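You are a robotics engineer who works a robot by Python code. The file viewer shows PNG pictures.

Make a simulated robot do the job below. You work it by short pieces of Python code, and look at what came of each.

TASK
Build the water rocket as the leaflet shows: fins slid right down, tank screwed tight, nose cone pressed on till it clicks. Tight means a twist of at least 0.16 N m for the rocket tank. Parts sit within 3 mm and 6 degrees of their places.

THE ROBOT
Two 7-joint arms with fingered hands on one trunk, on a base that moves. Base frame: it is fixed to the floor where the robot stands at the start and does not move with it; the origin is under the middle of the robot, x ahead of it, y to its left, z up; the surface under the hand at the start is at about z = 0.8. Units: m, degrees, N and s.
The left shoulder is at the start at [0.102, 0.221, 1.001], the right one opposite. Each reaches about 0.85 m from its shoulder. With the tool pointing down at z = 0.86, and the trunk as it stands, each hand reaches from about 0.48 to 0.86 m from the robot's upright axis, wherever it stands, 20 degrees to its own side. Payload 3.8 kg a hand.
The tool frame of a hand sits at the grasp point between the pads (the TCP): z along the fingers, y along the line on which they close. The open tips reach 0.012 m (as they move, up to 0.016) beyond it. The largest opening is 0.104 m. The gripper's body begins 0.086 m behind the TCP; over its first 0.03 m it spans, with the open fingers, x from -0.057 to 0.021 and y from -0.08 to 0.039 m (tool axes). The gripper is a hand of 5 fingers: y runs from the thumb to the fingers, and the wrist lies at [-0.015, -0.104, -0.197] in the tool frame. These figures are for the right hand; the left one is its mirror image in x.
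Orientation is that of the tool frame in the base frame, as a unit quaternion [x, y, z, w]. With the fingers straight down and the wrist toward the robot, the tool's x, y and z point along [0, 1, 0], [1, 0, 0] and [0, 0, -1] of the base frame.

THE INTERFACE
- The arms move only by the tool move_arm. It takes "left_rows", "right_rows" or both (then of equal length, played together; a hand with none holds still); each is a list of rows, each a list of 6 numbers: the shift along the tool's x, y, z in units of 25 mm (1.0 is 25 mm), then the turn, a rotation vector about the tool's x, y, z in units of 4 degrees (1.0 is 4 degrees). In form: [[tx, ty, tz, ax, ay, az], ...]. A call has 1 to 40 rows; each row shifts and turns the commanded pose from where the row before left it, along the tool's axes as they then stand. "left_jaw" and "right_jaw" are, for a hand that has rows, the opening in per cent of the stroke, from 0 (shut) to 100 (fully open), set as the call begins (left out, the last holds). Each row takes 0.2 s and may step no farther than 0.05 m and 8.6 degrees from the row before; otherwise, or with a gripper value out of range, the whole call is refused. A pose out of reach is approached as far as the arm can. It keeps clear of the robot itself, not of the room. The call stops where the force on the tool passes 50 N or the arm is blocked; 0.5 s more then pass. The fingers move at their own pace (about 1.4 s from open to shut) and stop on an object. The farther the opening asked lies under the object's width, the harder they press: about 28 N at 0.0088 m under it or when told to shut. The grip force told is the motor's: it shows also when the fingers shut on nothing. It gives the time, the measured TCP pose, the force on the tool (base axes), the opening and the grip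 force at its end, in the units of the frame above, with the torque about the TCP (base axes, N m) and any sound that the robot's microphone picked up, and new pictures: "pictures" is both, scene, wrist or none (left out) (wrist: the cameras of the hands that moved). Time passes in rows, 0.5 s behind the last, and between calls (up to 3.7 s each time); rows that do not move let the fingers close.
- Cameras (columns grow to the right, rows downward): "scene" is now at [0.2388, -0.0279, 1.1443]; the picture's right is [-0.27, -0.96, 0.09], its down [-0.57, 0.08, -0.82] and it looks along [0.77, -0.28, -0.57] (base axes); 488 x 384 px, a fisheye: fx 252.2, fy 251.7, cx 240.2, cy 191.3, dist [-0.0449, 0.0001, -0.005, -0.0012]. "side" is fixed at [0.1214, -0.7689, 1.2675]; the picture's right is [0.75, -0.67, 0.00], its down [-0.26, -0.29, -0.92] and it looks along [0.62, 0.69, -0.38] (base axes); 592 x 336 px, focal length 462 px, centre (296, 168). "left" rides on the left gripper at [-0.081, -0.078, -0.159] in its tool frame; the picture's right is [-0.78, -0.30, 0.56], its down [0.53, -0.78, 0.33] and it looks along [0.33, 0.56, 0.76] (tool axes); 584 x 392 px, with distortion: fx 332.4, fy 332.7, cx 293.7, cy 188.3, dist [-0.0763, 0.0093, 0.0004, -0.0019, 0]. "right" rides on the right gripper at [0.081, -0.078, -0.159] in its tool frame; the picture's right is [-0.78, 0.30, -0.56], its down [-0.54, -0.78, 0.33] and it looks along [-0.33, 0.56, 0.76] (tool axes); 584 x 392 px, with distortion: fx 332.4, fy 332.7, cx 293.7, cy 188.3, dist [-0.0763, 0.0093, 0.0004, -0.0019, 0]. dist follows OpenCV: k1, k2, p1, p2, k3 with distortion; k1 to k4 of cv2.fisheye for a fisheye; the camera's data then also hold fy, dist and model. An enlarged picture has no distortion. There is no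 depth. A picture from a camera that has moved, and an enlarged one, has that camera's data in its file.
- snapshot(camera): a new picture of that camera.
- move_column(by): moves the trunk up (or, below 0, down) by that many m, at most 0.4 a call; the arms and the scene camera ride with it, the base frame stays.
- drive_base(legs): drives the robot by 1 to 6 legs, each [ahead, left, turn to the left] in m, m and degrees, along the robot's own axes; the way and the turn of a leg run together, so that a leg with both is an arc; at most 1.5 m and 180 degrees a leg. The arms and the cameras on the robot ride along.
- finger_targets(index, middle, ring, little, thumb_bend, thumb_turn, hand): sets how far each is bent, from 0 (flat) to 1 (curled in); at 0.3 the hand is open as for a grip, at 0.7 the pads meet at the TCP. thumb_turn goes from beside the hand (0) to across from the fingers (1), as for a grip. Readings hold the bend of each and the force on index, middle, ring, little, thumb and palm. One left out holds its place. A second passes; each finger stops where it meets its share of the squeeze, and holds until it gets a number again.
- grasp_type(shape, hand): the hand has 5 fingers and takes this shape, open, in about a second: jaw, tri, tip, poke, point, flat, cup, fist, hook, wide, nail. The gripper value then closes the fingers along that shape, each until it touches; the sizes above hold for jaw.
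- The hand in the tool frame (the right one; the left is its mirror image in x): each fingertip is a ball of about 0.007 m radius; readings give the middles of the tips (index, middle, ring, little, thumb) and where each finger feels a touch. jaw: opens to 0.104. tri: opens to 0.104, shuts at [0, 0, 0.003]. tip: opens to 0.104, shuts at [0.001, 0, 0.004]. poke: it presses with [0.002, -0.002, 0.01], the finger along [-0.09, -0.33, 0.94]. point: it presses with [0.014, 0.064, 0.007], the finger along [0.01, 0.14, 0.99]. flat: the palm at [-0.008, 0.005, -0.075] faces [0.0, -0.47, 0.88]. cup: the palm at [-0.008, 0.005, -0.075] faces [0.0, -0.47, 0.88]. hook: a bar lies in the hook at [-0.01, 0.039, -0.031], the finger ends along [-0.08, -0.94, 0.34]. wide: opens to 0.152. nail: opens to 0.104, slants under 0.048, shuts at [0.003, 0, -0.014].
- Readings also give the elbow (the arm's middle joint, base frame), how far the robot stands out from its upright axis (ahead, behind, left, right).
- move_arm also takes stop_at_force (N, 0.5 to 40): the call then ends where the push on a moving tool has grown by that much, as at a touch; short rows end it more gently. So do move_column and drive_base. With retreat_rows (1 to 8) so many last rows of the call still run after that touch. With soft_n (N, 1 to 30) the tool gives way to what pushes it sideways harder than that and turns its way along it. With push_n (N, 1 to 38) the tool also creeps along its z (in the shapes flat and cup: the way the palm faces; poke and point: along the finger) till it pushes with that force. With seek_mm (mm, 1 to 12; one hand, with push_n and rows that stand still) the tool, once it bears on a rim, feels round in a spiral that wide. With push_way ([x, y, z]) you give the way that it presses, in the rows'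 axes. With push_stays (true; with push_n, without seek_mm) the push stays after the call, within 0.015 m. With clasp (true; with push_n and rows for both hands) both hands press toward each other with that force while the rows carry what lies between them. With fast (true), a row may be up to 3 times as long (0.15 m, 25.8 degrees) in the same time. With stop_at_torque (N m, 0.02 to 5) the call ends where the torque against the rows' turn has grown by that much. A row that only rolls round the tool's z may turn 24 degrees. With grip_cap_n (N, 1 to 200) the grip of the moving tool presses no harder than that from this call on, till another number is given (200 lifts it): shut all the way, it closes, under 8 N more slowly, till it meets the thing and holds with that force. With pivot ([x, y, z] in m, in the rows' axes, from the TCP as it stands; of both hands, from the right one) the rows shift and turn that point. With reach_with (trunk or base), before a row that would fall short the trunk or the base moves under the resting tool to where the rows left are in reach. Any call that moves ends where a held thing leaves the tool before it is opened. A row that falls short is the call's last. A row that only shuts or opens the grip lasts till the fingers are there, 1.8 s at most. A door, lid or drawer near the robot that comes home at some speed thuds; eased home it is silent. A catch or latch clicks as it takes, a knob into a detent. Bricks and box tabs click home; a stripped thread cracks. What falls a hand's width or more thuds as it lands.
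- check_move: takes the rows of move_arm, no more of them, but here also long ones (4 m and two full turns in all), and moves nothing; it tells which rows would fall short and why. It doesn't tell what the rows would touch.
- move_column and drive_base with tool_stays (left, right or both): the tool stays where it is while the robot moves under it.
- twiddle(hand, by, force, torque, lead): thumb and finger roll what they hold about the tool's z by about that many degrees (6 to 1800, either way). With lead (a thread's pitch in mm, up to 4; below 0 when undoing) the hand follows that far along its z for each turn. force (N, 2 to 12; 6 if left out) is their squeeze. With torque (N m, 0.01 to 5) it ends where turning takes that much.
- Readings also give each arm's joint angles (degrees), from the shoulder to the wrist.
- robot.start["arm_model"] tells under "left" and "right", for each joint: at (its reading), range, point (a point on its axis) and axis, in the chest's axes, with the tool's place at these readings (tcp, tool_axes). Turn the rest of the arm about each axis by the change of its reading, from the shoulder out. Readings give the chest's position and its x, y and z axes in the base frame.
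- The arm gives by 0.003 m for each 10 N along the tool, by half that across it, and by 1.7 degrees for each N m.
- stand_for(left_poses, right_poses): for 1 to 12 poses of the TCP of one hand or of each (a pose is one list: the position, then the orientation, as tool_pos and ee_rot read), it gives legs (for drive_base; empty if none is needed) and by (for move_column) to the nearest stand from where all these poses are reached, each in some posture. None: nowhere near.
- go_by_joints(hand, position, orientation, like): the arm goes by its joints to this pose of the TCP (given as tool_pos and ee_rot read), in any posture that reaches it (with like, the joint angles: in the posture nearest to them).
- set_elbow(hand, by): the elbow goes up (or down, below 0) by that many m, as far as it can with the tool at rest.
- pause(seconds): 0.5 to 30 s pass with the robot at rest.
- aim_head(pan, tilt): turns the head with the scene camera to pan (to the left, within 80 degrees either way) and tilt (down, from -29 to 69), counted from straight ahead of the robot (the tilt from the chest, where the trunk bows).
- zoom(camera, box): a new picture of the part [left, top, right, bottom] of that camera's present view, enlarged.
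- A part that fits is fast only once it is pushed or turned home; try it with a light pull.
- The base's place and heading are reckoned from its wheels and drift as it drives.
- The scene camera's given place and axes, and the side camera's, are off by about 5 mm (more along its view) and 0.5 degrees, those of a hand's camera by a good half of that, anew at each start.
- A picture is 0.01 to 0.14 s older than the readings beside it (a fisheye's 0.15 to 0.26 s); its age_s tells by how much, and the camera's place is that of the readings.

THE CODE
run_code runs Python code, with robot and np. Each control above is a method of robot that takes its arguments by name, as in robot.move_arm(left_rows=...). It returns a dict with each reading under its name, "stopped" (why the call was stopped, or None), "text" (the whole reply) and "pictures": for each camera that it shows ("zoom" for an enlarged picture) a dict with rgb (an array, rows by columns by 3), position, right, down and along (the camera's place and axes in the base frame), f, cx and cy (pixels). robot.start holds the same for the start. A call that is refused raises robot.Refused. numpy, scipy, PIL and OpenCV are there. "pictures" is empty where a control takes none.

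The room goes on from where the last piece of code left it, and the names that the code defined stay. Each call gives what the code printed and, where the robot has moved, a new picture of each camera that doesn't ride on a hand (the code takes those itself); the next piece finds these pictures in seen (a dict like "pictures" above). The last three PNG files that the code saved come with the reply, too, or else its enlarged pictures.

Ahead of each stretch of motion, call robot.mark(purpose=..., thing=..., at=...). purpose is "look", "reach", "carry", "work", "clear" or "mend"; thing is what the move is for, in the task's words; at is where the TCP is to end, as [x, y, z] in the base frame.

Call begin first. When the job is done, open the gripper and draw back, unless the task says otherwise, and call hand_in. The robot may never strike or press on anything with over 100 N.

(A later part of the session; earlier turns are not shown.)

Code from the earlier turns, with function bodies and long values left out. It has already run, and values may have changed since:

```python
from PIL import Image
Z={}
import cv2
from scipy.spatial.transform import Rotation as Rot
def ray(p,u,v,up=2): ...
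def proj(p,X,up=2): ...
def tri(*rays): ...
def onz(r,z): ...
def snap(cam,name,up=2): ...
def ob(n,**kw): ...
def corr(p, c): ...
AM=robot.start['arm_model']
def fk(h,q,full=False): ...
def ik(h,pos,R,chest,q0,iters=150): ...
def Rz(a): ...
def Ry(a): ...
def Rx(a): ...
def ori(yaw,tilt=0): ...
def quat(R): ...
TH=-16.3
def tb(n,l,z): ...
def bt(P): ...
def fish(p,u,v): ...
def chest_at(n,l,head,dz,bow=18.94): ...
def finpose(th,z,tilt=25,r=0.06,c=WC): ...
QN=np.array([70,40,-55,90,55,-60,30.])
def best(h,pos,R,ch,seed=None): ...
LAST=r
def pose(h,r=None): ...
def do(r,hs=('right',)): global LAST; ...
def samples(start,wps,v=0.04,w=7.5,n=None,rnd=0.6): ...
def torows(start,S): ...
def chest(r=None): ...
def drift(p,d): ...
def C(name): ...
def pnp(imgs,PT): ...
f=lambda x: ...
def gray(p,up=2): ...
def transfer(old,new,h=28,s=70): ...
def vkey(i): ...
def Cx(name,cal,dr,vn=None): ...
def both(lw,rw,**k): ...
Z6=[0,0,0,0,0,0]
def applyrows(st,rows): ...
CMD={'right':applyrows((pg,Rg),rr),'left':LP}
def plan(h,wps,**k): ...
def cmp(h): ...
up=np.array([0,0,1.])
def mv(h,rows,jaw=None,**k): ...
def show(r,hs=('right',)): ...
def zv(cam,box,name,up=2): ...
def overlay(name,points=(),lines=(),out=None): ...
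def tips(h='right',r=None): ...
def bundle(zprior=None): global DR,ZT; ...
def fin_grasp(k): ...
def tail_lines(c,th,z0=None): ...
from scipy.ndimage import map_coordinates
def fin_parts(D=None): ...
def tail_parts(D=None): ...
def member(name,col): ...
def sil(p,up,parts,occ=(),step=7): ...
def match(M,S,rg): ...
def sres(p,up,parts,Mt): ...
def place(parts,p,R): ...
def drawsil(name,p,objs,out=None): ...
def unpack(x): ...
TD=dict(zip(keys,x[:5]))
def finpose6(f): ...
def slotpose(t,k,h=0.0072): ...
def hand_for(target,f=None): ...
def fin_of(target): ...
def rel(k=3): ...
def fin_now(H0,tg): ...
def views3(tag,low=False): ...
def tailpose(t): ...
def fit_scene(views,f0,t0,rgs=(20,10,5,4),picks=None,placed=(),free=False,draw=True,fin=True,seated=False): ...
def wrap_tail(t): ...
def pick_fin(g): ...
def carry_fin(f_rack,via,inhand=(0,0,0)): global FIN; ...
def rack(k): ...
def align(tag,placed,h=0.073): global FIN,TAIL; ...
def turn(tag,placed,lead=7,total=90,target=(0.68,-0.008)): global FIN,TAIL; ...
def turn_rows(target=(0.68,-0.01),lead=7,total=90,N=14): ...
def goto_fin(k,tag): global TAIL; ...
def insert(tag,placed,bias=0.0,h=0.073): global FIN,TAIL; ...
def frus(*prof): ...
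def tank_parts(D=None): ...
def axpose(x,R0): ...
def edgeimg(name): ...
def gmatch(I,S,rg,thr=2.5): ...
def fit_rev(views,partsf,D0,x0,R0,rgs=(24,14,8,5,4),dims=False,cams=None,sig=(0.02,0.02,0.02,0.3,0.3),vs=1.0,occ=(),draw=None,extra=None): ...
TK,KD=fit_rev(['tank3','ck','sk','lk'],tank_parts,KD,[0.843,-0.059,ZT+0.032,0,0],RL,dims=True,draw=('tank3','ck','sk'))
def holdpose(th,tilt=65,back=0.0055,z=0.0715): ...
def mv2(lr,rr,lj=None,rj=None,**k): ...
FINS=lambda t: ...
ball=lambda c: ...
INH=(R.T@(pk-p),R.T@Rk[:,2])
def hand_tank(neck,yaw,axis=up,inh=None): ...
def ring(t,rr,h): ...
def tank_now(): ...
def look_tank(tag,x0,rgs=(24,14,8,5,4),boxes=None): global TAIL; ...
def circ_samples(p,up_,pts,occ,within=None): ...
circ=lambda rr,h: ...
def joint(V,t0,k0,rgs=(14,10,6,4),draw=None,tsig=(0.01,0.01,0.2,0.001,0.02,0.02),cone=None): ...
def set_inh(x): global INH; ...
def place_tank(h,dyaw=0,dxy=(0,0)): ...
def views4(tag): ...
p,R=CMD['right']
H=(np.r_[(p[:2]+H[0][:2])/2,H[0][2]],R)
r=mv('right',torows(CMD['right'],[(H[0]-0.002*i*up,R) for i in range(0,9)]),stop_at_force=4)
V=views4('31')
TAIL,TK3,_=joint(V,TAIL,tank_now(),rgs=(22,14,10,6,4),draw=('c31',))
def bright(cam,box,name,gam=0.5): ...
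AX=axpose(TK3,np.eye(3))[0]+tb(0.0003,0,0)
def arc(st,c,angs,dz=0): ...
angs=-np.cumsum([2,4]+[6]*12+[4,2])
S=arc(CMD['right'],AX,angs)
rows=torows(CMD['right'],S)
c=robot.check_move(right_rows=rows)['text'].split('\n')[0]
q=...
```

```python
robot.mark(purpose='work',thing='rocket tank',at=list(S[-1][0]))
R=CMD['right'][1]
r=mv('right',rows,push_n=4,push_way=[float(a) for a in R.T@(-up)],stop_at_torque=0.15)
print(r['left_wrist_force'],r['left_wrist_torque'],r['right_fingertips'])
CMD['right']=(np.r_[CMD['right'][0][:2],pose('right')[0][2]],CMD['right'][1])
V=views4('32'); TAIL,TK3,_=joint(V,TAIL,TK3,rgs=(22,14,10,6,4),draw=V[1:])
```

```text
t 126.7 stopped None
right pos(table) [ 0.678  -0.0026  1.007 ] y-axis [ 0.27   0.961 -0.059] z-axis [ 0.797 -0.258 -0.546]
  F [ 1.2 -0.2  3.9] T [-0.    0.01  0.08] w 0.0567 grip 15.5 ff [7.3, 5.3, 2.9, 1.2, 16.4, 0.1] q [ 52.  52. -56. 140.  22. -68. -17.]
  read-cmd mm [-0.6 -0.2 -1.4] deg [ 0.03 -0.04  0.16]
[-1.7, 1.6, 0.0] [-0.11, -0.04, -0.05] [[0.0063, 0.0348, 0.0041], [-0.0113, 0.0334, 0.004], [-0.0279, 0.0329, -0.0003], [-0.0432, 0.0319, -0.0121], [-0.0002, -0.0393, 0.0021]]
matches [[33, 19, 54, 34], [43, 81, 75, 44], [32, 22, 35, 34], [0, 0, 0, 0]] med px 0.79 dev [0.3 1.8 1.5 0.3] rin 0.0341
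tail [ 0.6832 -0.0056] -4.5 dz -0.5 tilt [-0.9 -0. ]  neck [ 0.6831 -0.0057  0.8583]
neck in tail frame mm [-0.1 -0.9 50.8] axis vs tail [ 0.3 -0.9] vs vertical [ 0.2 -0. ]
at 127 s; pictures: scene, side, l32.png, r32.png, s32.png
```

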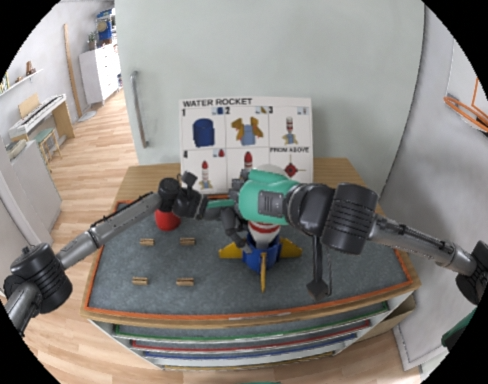

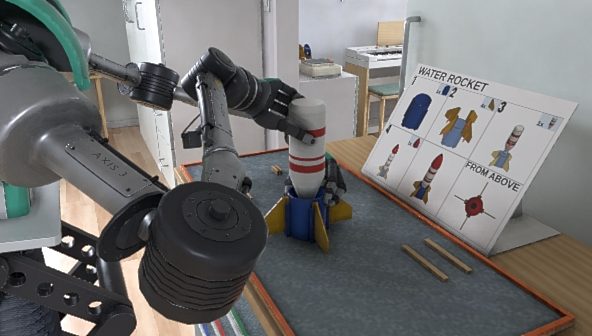

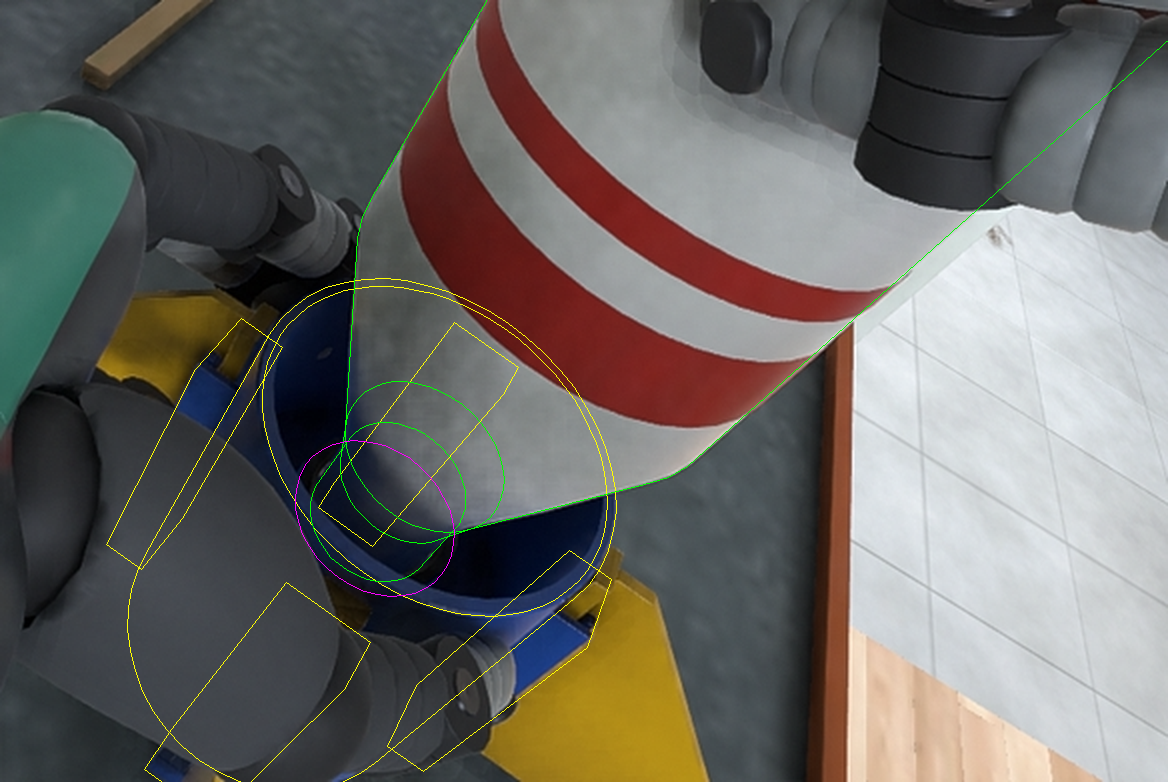

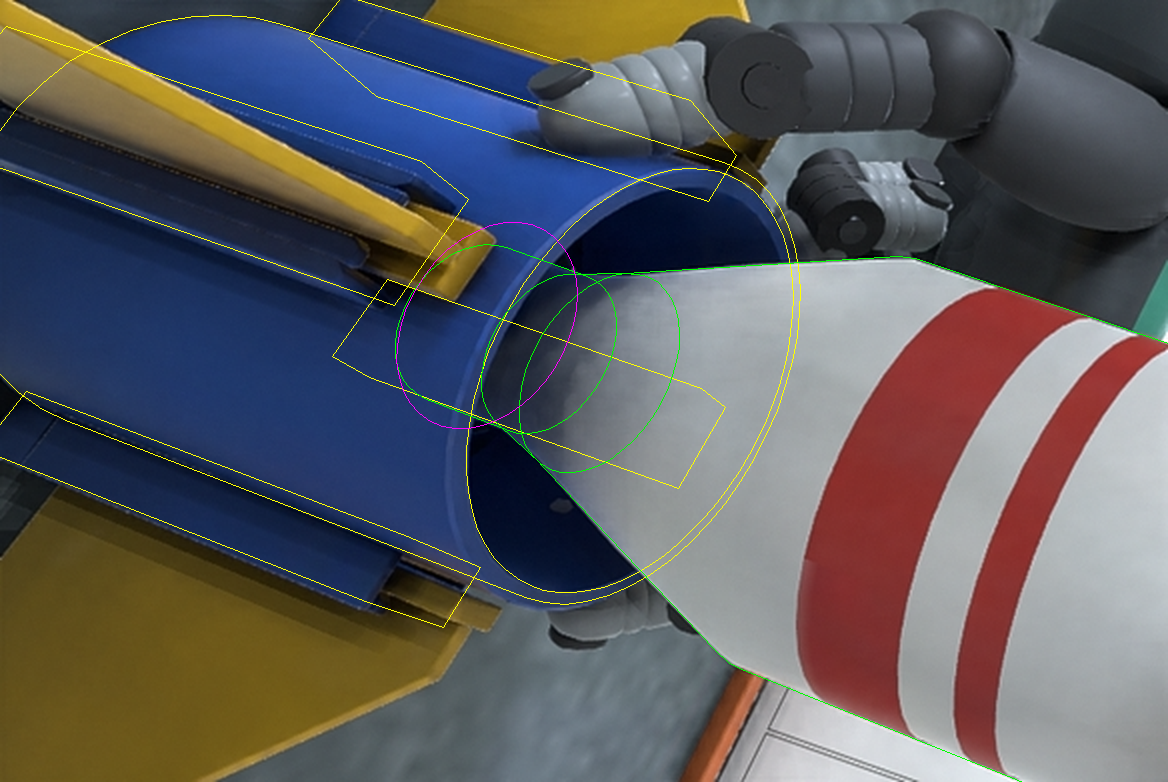

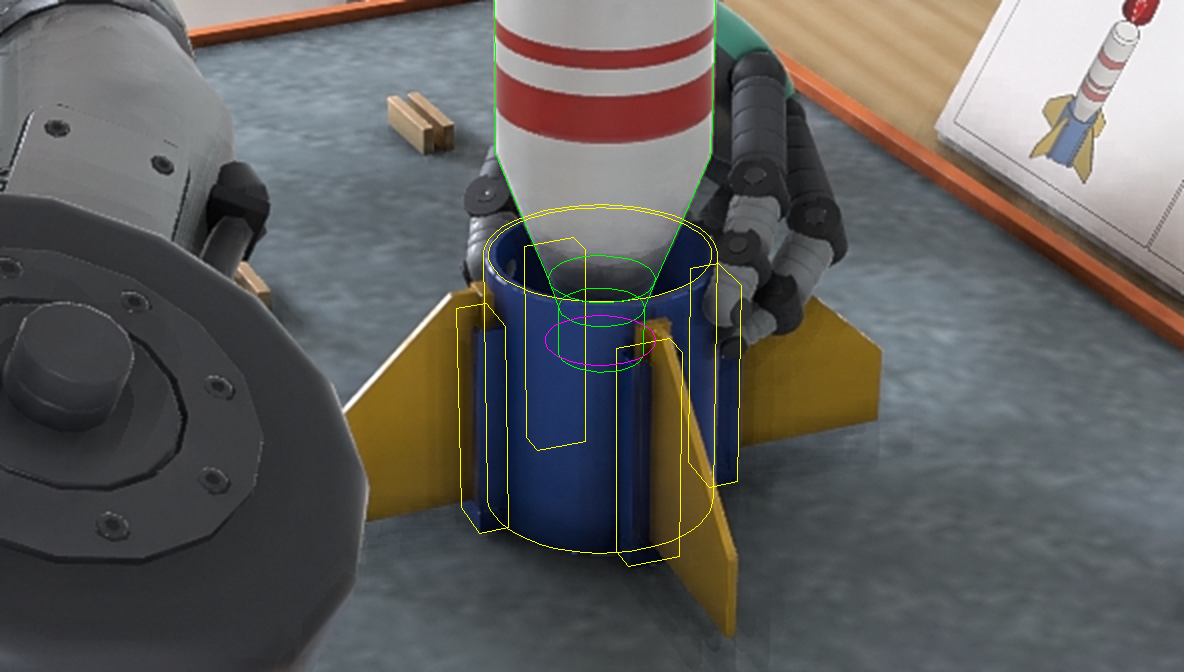

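```python
p,R=CMD['right']; PRE=(p.copy(),R.copy())
r=mv('right',torows(CMD['right'],[(p+0.001*i*up,R) for i in (1,2,3,3,3,3)]),stop_at_force=6.5)
print('left',r['left_wrist_force'],r['left_finger forces'])
zv('left',[235,100,470,330],'l33')
a,b,c=[gray(Z[n]).astype(np.float32) for n in ('l31','l32','l33')]
def stripe(im):
    red=(im[...,2]-(im[...,0]+im[...,1])/2); t=np.arange(0,200,0.25); out=[]
    for x0,y0 in ((560,480),(600,500)):
        v=map_coordinates(cv2.GaussianBlur(red,(0,0),1),[y0-t*0.78,x0+t*0.62],order=1); i=np.argmax(v>40); out.append(t[i])
    return out
print([stripe(i) for i in (a,b,c)])
```

```text
t 128.0 stopped None
right pos(table) [ 0.6784 -0.002   1.0081] y-axis [ 0.27   0.961 -0.061] z-axis [ 0.797 -0.258 -0.546]
  F [ 1.3 -1.2 -0.4] T [-0.09  0.07  0.04] w 0.0566 grip 16.2 ff [7.1, 4.8, 2.2, 1.3, 16.0, 0.0] q [ 53.  52. -56. 140.  22. -69. -17.]
  read-cmd mm [-0.2  0.4 -1.9] deg [-0.12 -0.04  0.21]
left [-1.5, 1.3, 0.4] [1.2, 10.9, 0.0, 0.0, 13.6, 0.1]
[[np.float64(94.0), np.float64(103.5)], [np.float64(87.75), np.float64(97.0)], [np.float64(87.75), np.float64(96.5)]]
at 128 s; pictures: scene, side, l33.png
```

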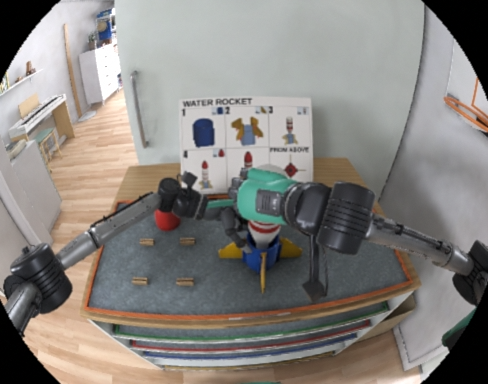

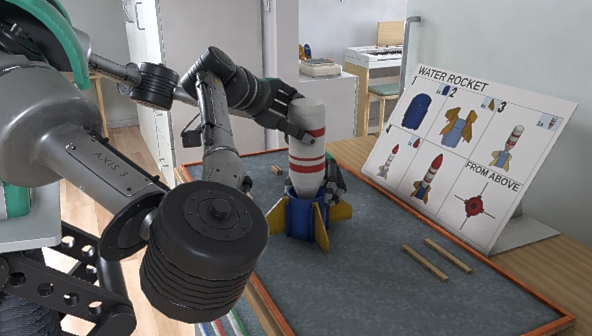

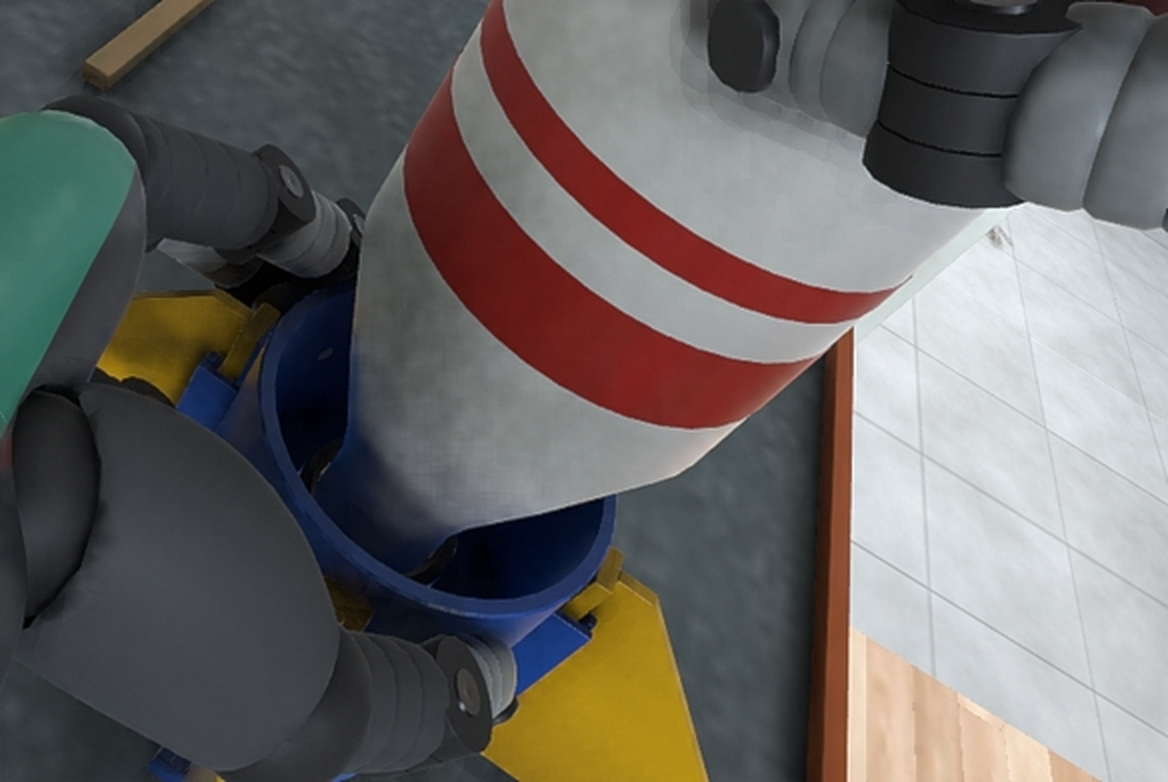

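```python
print(LAST['text'] if isinstance(LAST,dict) and 'text' in LAST else LAST)
snap('scene','s0'); snap('side','d0'); snap('left','l0')
```

```text
clock: 128.0
left_tool_pos: [0.6583, -0.1903, 0.8814]
left_ee_rot: [0.843, 0.179, -0.496, 0.106]
left_wrist_force: [-1.5, 1.3, 0.4]
left_mean force: [-1.54, 1.39, 0.78]
left_wrist_torque: [-0.12, -0.03, -0.02]
left_width: 0.0666
left_grasp_force: 15.8
left_shape: tri
left_bend: [0.39, 0.42, 1.0, 1.0, 0.5, 1.0]
left_finger forces: [1.2, 10.9, 0.0, 0.0, 13.6, 0.1]
left_fingertips: [[-0.0083, 0.0461, 0.005], [0.0094, 0.0443, 0.0038], [0.0247, -0.0031, -0.0652], [0.0367, -0.0053, -0.0703], [-0.0001, -0.0355, 0.0025]]
left_touch: [[-0.0096, 0.0392, -0.009], [0.0097, 0.0395, 0.0039], -, -, [-0.0004, -0.0297, 0.0026]]
left_joint angles: [64.8, 20.6, -72.5, 62.3, 130.2, -59.1, -15.7]
left_elbow: [0.574, 0.2271, 1.0315]
right_tool_pos: [0.6506, -0.1923, 1.0081]
right_ee_rot: [0.228, 0.849, -0.157, 0.45]
right_wrist_force: [0.9, -1.5, -0.4]
right_mean force: [0.84, -1.8, -0.28]
right_wrist_torque: [-0.07, 0.09, 0.04]
right_width: 0.0566
right_grasp_force: 16.2
right_shape: jaw
right_bend: [0.48, 0.49, 0.51, 0.53, 0.47, 0.99]
right_finger forces: [7.1, 4.8, 2.2, 1.3, 16.0, 0.0]
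right_fingertips: [[0.0063, 0.0348, 0.0041], [-0.0117, 0.0339, 0.0036], [-0.0279, 0.0329, -0.0003], [-0.0434, 0.0311, -0.0129], [0.002, -0.0388, 0.0026]]
right_touch: [[0.0065, 0.0299, 0.0039], [-0.0113, 0.029, 0.0039], [-0.0264, 0.0273, -0.0006], [-0.0424, 0.0272, -0.0144], [0.001, -0.0336, 0.0036]]
right_joint angles: [52.7, 51.8, -55.5, 139.8, 22.2, -68.6, -16.7]
right_elbow: [0.2901, -0.4558, 1.0462]
right joints allow a turn about the tool's z of: [160.0, -240.0]
trunk travel left (down, up): [-0.248, 0.208]
robot x, y, heading: [0.219, 0.013, -15.3]
stands out: [0.599, 0.38, 0.374, 0.501]
chest position: [0.2188, 0.0154, 1.1761]
chest axes: [[0.9575, -0.2647, -0.1148], [0.2664, 0.9639, 0.0001], [0.1107, -0.0307, 0.9934]]
head pan, tilt: [-5.0, 33.0]
at 128 s; pictures: s0.png, d0.png, l0.png
```

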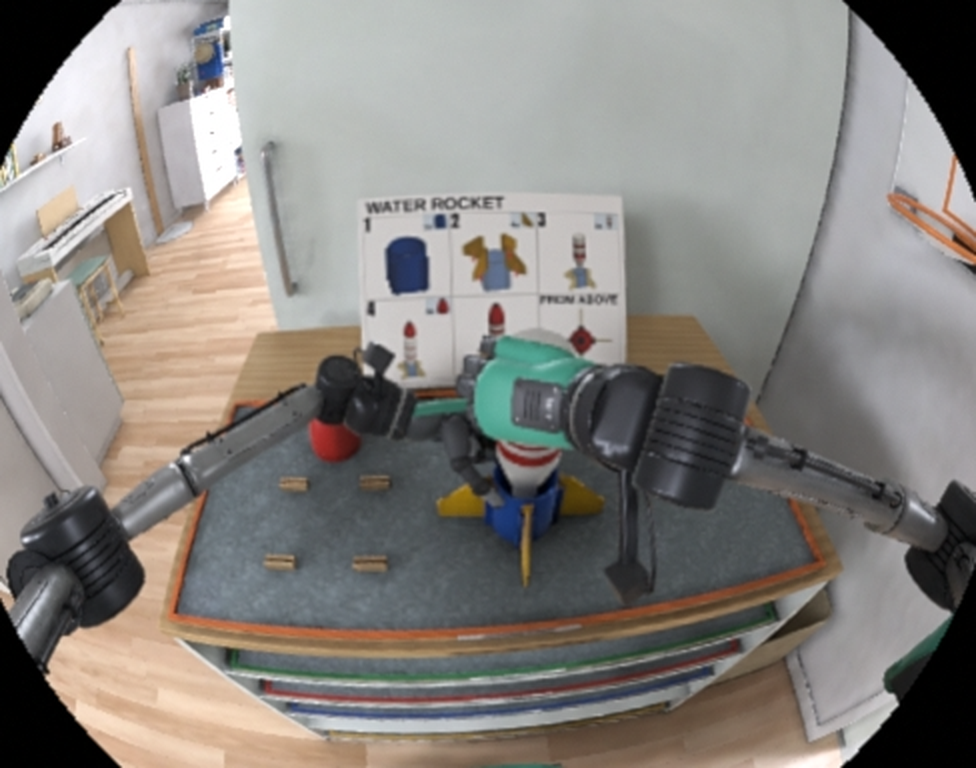

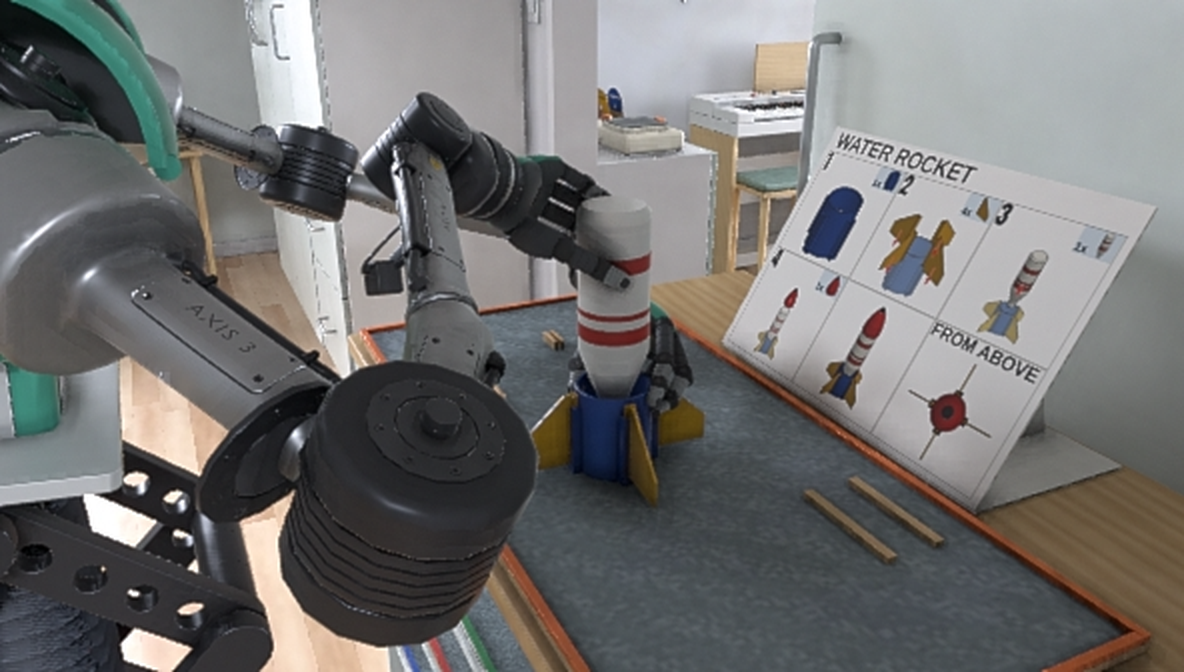

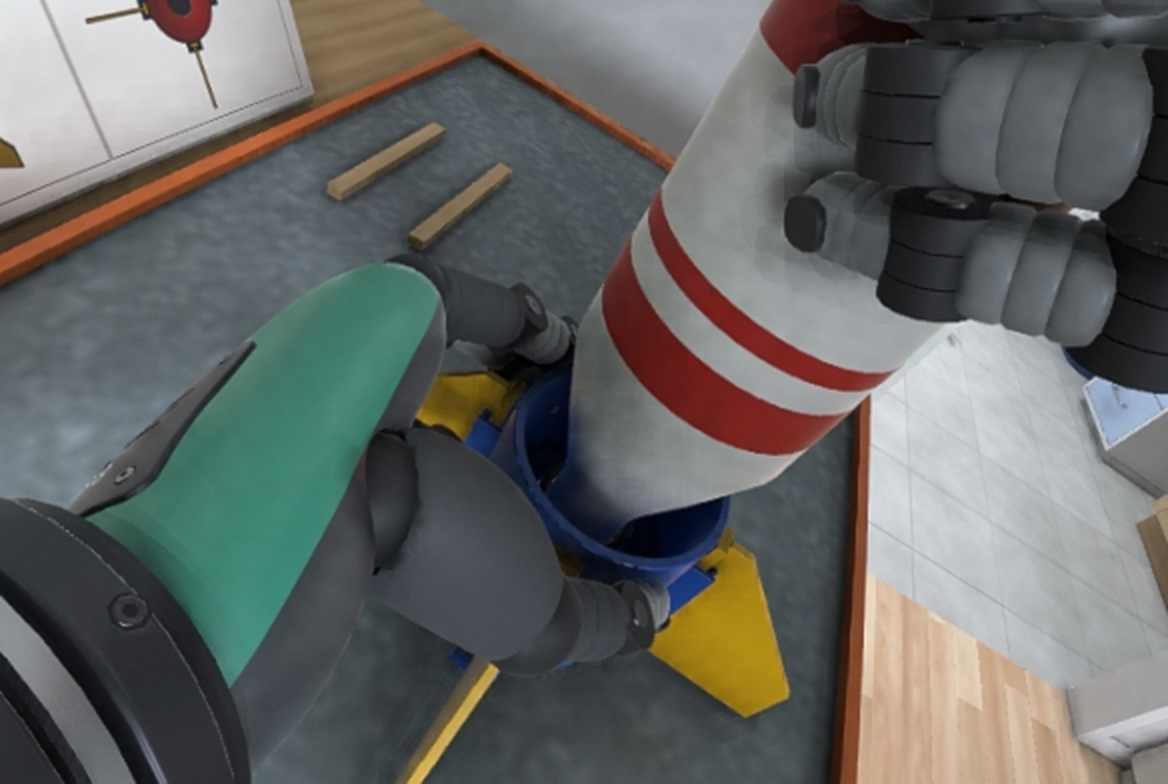

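```python
print(AM['right']['range'], QN, AX, TAIL, TK3, KD, TD)
print(bt(CMD['right'][0]), bt(pose('right')[0]))
Rr=CMD['right'][1]; print(np.round(Rz(-TH)@Rr,3))
print(np.round(Rz(-TH)@CMD['left'][1],3), bt(CMD['left'][0]))
```

```text
[[-66.0, 170.0], [-23.0, 147.0], [-147.0, 147.0], [2.0, 144.0], [-164.0, 164.0], [-115.0, 115.0], [-172.0, 172.0]] [ 70.  40. -55.  90.  55. -60.  30.] [ 0.6548 -0.1967  0.859 ] [ 0.6832 -0.0056 -0.0781 -0.0005 -0.0154 -0.0001] [ 0.6831 -0.0057  0.8583  0.0004  0.0032] {'rn': np.float64(0.013196467931244592), 's1': np.float64(0.01556386308124202), 'r2': np.float64(0.016308742135008453), 's2': np.float64(0.0252514276307156), 's3': np.float64(0.06867158525195367), 'R': np.float64(0.032509535375695675), 's4': np.float64(0.19831280354545064), 'L': np.float64(0.2043665303138697), 'rb': np.float64(0.027410536499998858)} {'R': np.float64(0.03577637479017248), 'H': np.float64(0.08441383105314462), 'ro': np.float64(0.04375696093975773), 'w': np.float64(0.008460950867190382), 'hs': np.float64(0.06925603299745682)}
[ 0.6786 -0.0024  1.01  ] [ 0.6784 -0.002   1.0081]
[[-0.54   0.273  0.796]
 [ 0.102  0.96  -0.26 ]
 [-0.835 -0.059 -0.547]]
[[ 0.368  0.651 -0.664]
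 [ 0.316 -0.759 -0.57 ]
 [-0.875 -0.    -0.485]] [0.6863 0.0008 0.881 ]
at 128 s; pictures: none, as the robot has not moved
```

```python
st=CMD['right']
robot.mark(purpose='work',thing='rocket tank',at=[float(x) for x in st[0]+up*0.0022])
rows=torows(st,[(st[0]+up*0.0011,st[1]),(st[0]+up*0.0022,st[1])])+[list(Z6)]*2
r=mv('right',rows); show(r,('left',)); print(r['right_mean force'],r['left_mean force'])
zv('left',[235,100,470,330],'lp2')
print(stripe(cv2.imread('lp2.png').astype(np.float32)))
```

```text
t 129.1 stopped None
right pos(table) [ 0.6783 -0.0035  1.0089] y-axis [ 0.27   0.961 -0.061] z-axis [ 0.797 -0.258 -0.546]
  F [ 0.7 -1.7 -3.1] T [-0.04  0.02  0.06] w 0.0566 grip 16.1 ff [7.1, 4.8, 2.1, 0.7, 15.7, 0.0] q [ 53.  52. -55. 140.  22. -69. -17.]
  read-cmd mm [-0.3 -1.1 -3.3] deg [-0.12 -0.04  0.21]
t 129.1 stopped None
left pos(table) [0.6857 0.0023 0.8817] y-axis [ 0.647 -0.763  0.001] z-axis [-0.666 -0.566 -0.485]
  F [-1.3  1.5  1. ] T [-0.06 -0.11 -0.07] w 0.0666 grip 16.5 ff [1.1, 11.0, 0.0, 0.1, 13.7, 0.0] q [ 65.  21. -72.  62. 130. -59. -16.]
[0.36, -1.64, -3.03] [-0.72, 1.09, 1.43]
[np.float64(90.0), np.float64(97.75)]
at 129 s; pictures: scene, side, lp2.png
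```

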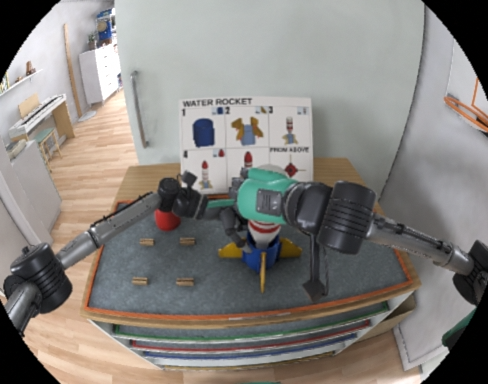

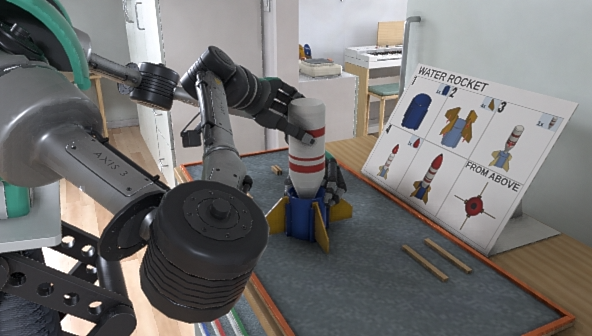

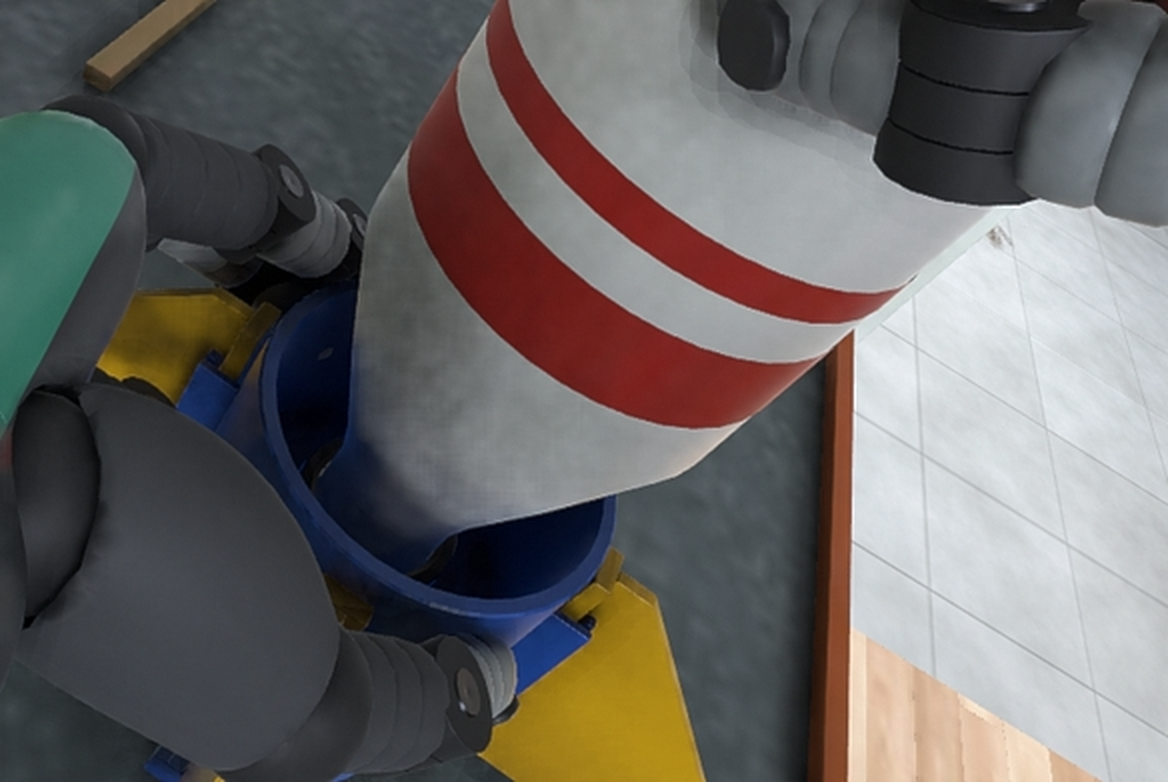

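```python
GT=np.r_[AX[:2],1.042]
ch=chest(); q=np.array(LAST['right_joint angles'])
st=CMD['right']
S=samples(st,[(GT,ori(TH+110))])
for p,R in S:
    q,e,m=ik('right',p,R,ch,q,60); print(np.round(q),round(e,4),round(m))
q0=q.copy()
print('up')
for y in range(120,171,10):
    q,e,m=ik('right',GT,ori(TH+y),ch,q,80); T,Rt,P,A=fk('right',q,True); print(y,np.round(q),round(e,4),round(m),bt(ch[0]+ch[1]@P[3]),bt(ch[0]+ch[1]@P[5]))
q=q0.copy(); print('down')
for y in range(100,-131,-15):
    q,e,m=ik('right',GT,ori(TH+y),ch,q,80); T,Rt,P,A=fk('right',q,True); print(y,np.round(q),round(e,4),round(m),bt(ch[0]+ch[1]@P[3]),bt(ch[0]+ch[1]@P[5]))
T,Rt,P,A=fk('left',LAST['left_joint angles'],True); print([bt(ch[0]+ch[1]@p) for p in P])
```

```text
[ 57.  53. -57. 139.  28. -68. -17.] 0.0 5
[ 63.  55. -57. 136.  41. -66. -20.] 0.0 8
[ 68.  56. -59. 133.  54. -65. -25.] 0.0 11
[ 73.  55. -60. 128.  66. -64. -30.] 0.0 16
[ 78.  55. -62. 123.  77. -66. -36.] 0.0 21
[ 81.  53. -63. 117.  87. -68. -42.] 0.0 27
[ 83.  50. -64. 110.  95. -72. -47.] 0.0 34
[ 85.  47. -65. 104. 102. -77. -51.] 0.0 38
[ 86.  44. -66.  96. 108. -82. -55.] 0.0 33
[ 88.  41. -67.  90. 113. -87. -58.] 0.0 28
[ 88.  39. -68.  87. 115. -89. -59.] 0.0 26
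up
120 [ 91.  36. -71.  82. 119. -93. -69.] 0.0 22 [ 0.5026 -0.2905  1.1572] [ 0.7489 -0.0879  1.2392]
130 [ 94.  33. -75.  77. 122. -98. -79.] 0.0 17 [ 0.5109 -0.2757  1.1679] [ 0.7624 -0.0753  1.2392]
140 [  97.   30.  -79.   72.  125. -103.  -89.] 0.0 12 [ 0.5182 -0.2599  1.1792] [ 0.7734 -0.0606  1.2392]
150 [ 100.   26.  -83.   68.  127. -107.  -99.] 0.0 8 [ 0.5241 -0.2435  1.1904] [ 0.7817 -0.0442  1.2392]
160 [ 102.   23.  -88.   65.  128. -111. -108.] 0.0 4 [ 0.5286 -0.2271  1.2012] [ 0.787  -0.0266  1.2392]
170 [ 105.   20.  -92.   62.  129. -115. -118.] 0.0 0 [ 0.5315 -0.2114  1.2111] [ 0.7892 -0.0083  1.2392]
down
100 [ 86.  42. -65.  92. 111. -84. -49.] 0.0 31 [ 0.4839 -0.3172  1.1427] [ 0.7166 -0.1052  1.2393]
85 [ 85.  46. -64.  99. 105. -77. -33.] 0.0 38 [ 0.4699 -0.3342  1.139 ] [ 0.6896 -0.1103  1.2393]
70 [ 85.  50. -65. 106.  97. -72. -15.] 0.0 38 [ 0.458  -0.3475  1.1415] [ 0.6621 -0.1082  1.2393]
55 [ 87.  52. -67. 112.  87. -69.   5.] 0.0 32 [ 0.4506 -0.3558  1.1489] [ 0.6361 -0.0991  1.2393]
40 [ 90.  53. -71. 117.  77. -70.  25.] 0.0 27 [ 0.4495 -0.3578  1.1592] [ 0.6133 -0.0836  1.2393]
25 [ 95.  52. -77. 120.  70. -74.  45.] 0.0 24 [ 0.4547 -0.3531  1.1737] [ 0.5954 -0.0627  1.2393]
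10 [102.  49. -84. 121.  65. -80.  65.] 0.0 23 [ 0.4644 -0.3417  1.1949] [ 0.5834 -0.0379  1.2393]
-5 [110.  44. -92. 120.  65. -87.  82.] 0.0 24 [ 0.4755 -0.3232  1.2226] [ 0.5783 -0.0108  1.2393]
-20 [117.  38. -99. 117.  69. -92.  99.] 0.0 23 [ 0.4849 -0.2981  1.253 ] [0.5804 0.0167 1.2392]
-35 [ 123.   32. -105.  113.   76.  -96.  113.] 0.0 19 [ 0.4909 -0.2688  1.2807] [0.5895 0.0427 1.2392]
-50 [ 127.   25. -110.  107.   85.  -99.  126.] 0.0 16 [ 0.4941 -0.2381  1.3023] [0.6051 0.0654 1.2392]
-65 [ 130.   19. -115.  100.   94. -101.  137.] 0.0 14 [ 0.4956 -0.209   1.3163] [0.626  0.0834 1.2392]
-80 [ 131.   14. -119.   92.  104. -103.  146.] 0.0 12 [ 0.497  -0.1836  1.3229] [0.6508 0.0953 1.2392]
-95 [ 131.    9. -122.   85.  113. -106.  155.] 0.0 9 [ 0.4993 -0.1632  1.3232] [0.6779 0.1004 1.2392]
-110 [ 130.    6. -125.   77.  121. -108.  165.] 0.0 7 [ 0.5025 -0.1486  1.3188] [0.7053 0.0984 1.2392]
-125 [ 131.    3. -131.   71.  133. -109.  172.] 0.0025 0 [ 0.5014 -0.1321  1.3203] [0.7313 0.0892 1.2392]
[array([0.243 , 0.2289, 1.1718]), array([0.242 , 0.298 , 1.1718]), array([0.3112, 0.3299, 1.1285]), array([0.4863, 0.3779, 1.0301]), array([0.5817, 0.335 , 0.9994]), array([0.7538, 0.1977, 0.9638]), array([0.7459, 0.1476, 0.9425])]
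at 129 s; pictures: none, as the robot has not moved
```

```python
st=CMD['right']; GT=np.r_[AX[:2],1.043]
robot.mark(purpose='reach',thing='rocket tank',at=[float(x) for x in GT])
N=14; S=[st]*3
p0=st[0]; R0=st[1]; dR=Rot.from_matrix(ori(TH+74,-57).T@R0).as_rotvec()
for i in range(1,N+1):
    u=i/N; s=0.5*(u+(3*u*u-2*u**3))
    R=ori(TH+74+61*s,-57*(1-s))@Rot.from_rotvec(dR*(1-s)).as_matrix()
    S.append((p0+(GT-p0)*min(1,1-(1-s)**1.6),R))
rows=torows(st,S); print(np.round(np.linalg.norm(np.array(rows)[:,3:],axis=1)*4,1))
c=robot.check_move(right_rows=rows); print(c['text'])
r=mv('right',rows,jaw=92,stop_at_force=8) if False else mv('right',rows,jaw=92)
show(r,('left',))
snap('right','r1'); snap('left','l1')
```

```text
[0.  0.  0.  3.6 4.7 5.6 6.3 6.8 7.1 7.3 7.3 7.1 6.7 6.2 5.5 4.6 3.5]
every row is in reach
right fingertips at the last pose, as now bent (base frame): [[0.632, -0.169, 1.038], [0.648, -0.161, 1.038], [0.664, -0.155, 1.042], [0.677, -0.149, 1.054], [0.671, -0.232, 1.039]]
t 134.2 stopped None
right pos(table) [ 0.6823 -0.0042  1.0421] y-axis [-0.707  0.707  0.001] z-axis [-0.003 -0.002 -1.   ]
  F [ 0.7  0.5 -0.4] T [ 0.02  0.02 -0.01] w 0.0945 grip 0.0 ff [0.0, 0.1, 0.0, 0.1, 0.0, 0.0] q [  85.   28.  -60.   75.  112. -108.  -80.]
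  read-cmd mm [-1.4  0.8 -0.9] deg [-0.12  0.2   0.01]
t 134.2 stopped None
left pos(table) [0.6857 0.0024 0.8814] y-axis [ 0.648 -0.761  0.   ] z-axis [-0.666 -0.567 -0.486]
  F [-0.3  0.2  1.3] T [-0.06 -0.04 -0.01] w 0.0669 grip 15.8 ff [1.5, 11.8, 0.0, 0.0, 13.5, 0.1] q [ 65.  20. -72.  62. 130. -59. -16.]
at 134 s; pictures: scene, side, r1.png, l1.png
```

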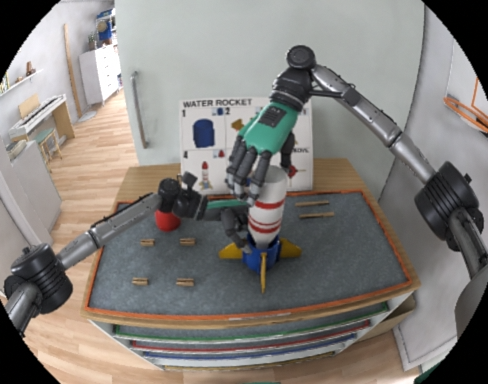

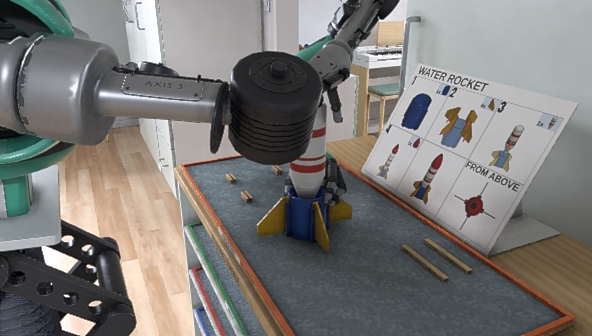

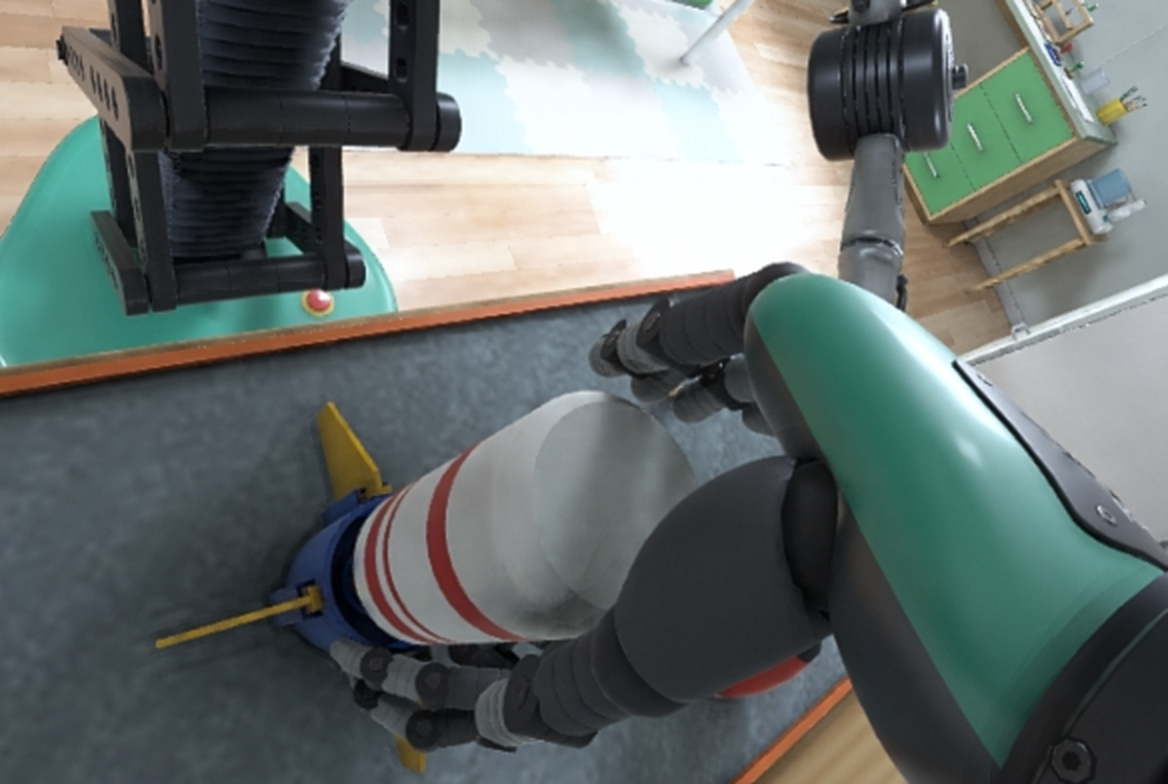

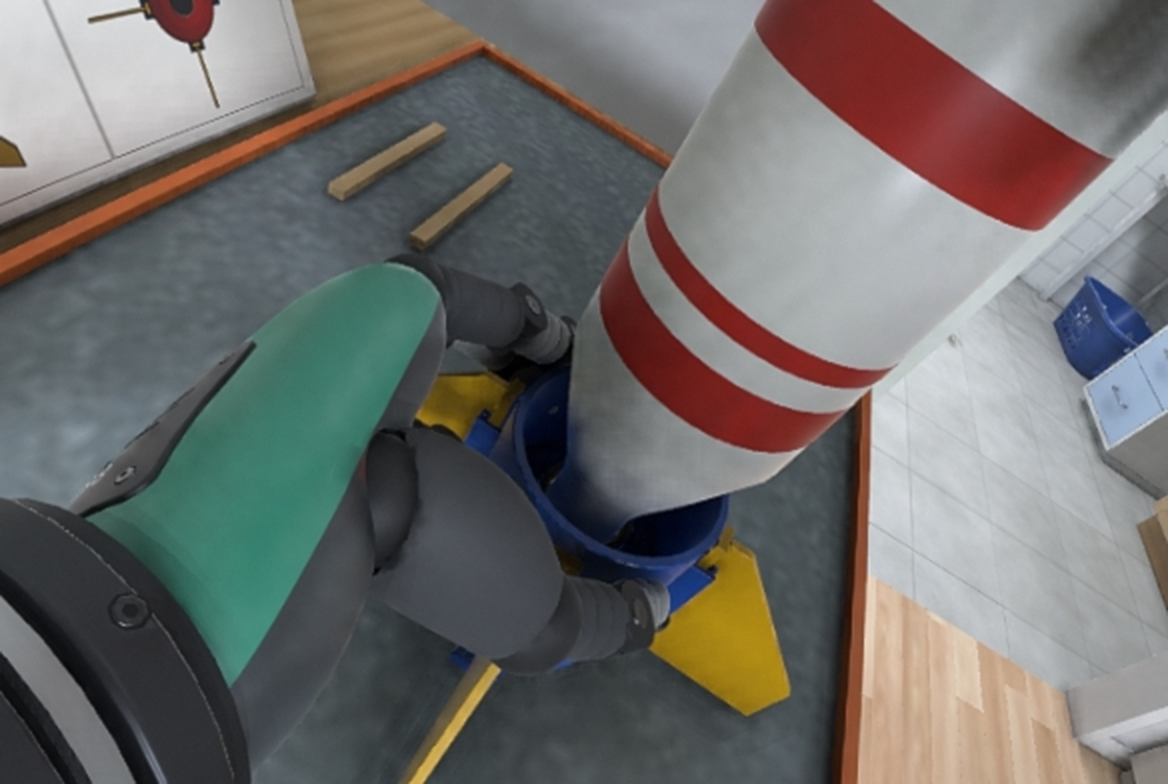

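```python
V=['c20','l20','r20','s20']
zv('scene',[215,150,315,300],'c20'); zv('left',[235,0,584,330],'l20'); zv('right',[60,170,380,392],'r20'); zv('side',[250,130,360,260],'s20')
T20,K20,_=joint(V,TAIL,TK3,draw=['c20','l20','r20'])
pk,Rk=axpose(K20,np.eye(3)); print('axis at 1.043',bt(pk+Rk[:,2]*(1.043-pk[2])),'top z',(pk+Rk[:,2]*KD['L'])[2])
```

```text
matches [[35, 11, 23, 28], [82, 120, 79, 40], [30, 32, 26, 33], [0, 0, 0, 0]] med px 0.55 dev [0.8 1.4 1.5 0.3] rin 0.0329
tail [ 0.6828 -0.0045] -3.2 dz -0.1 tilt [0.7 0.2]  neck [ 0.683  -0.0054  0.8584]
neck in tail frame mm [ 0.  -0.3 50.5] axis vs tail [-0.1  0.4] vs vertical [ 0.1 -0.3]
axis at 1.043 [ 0.6833 -0.0063  1.043 ] top z 1.0627163550747867
at 134 s; pictures: c20.png, l20.png, r20.png
```

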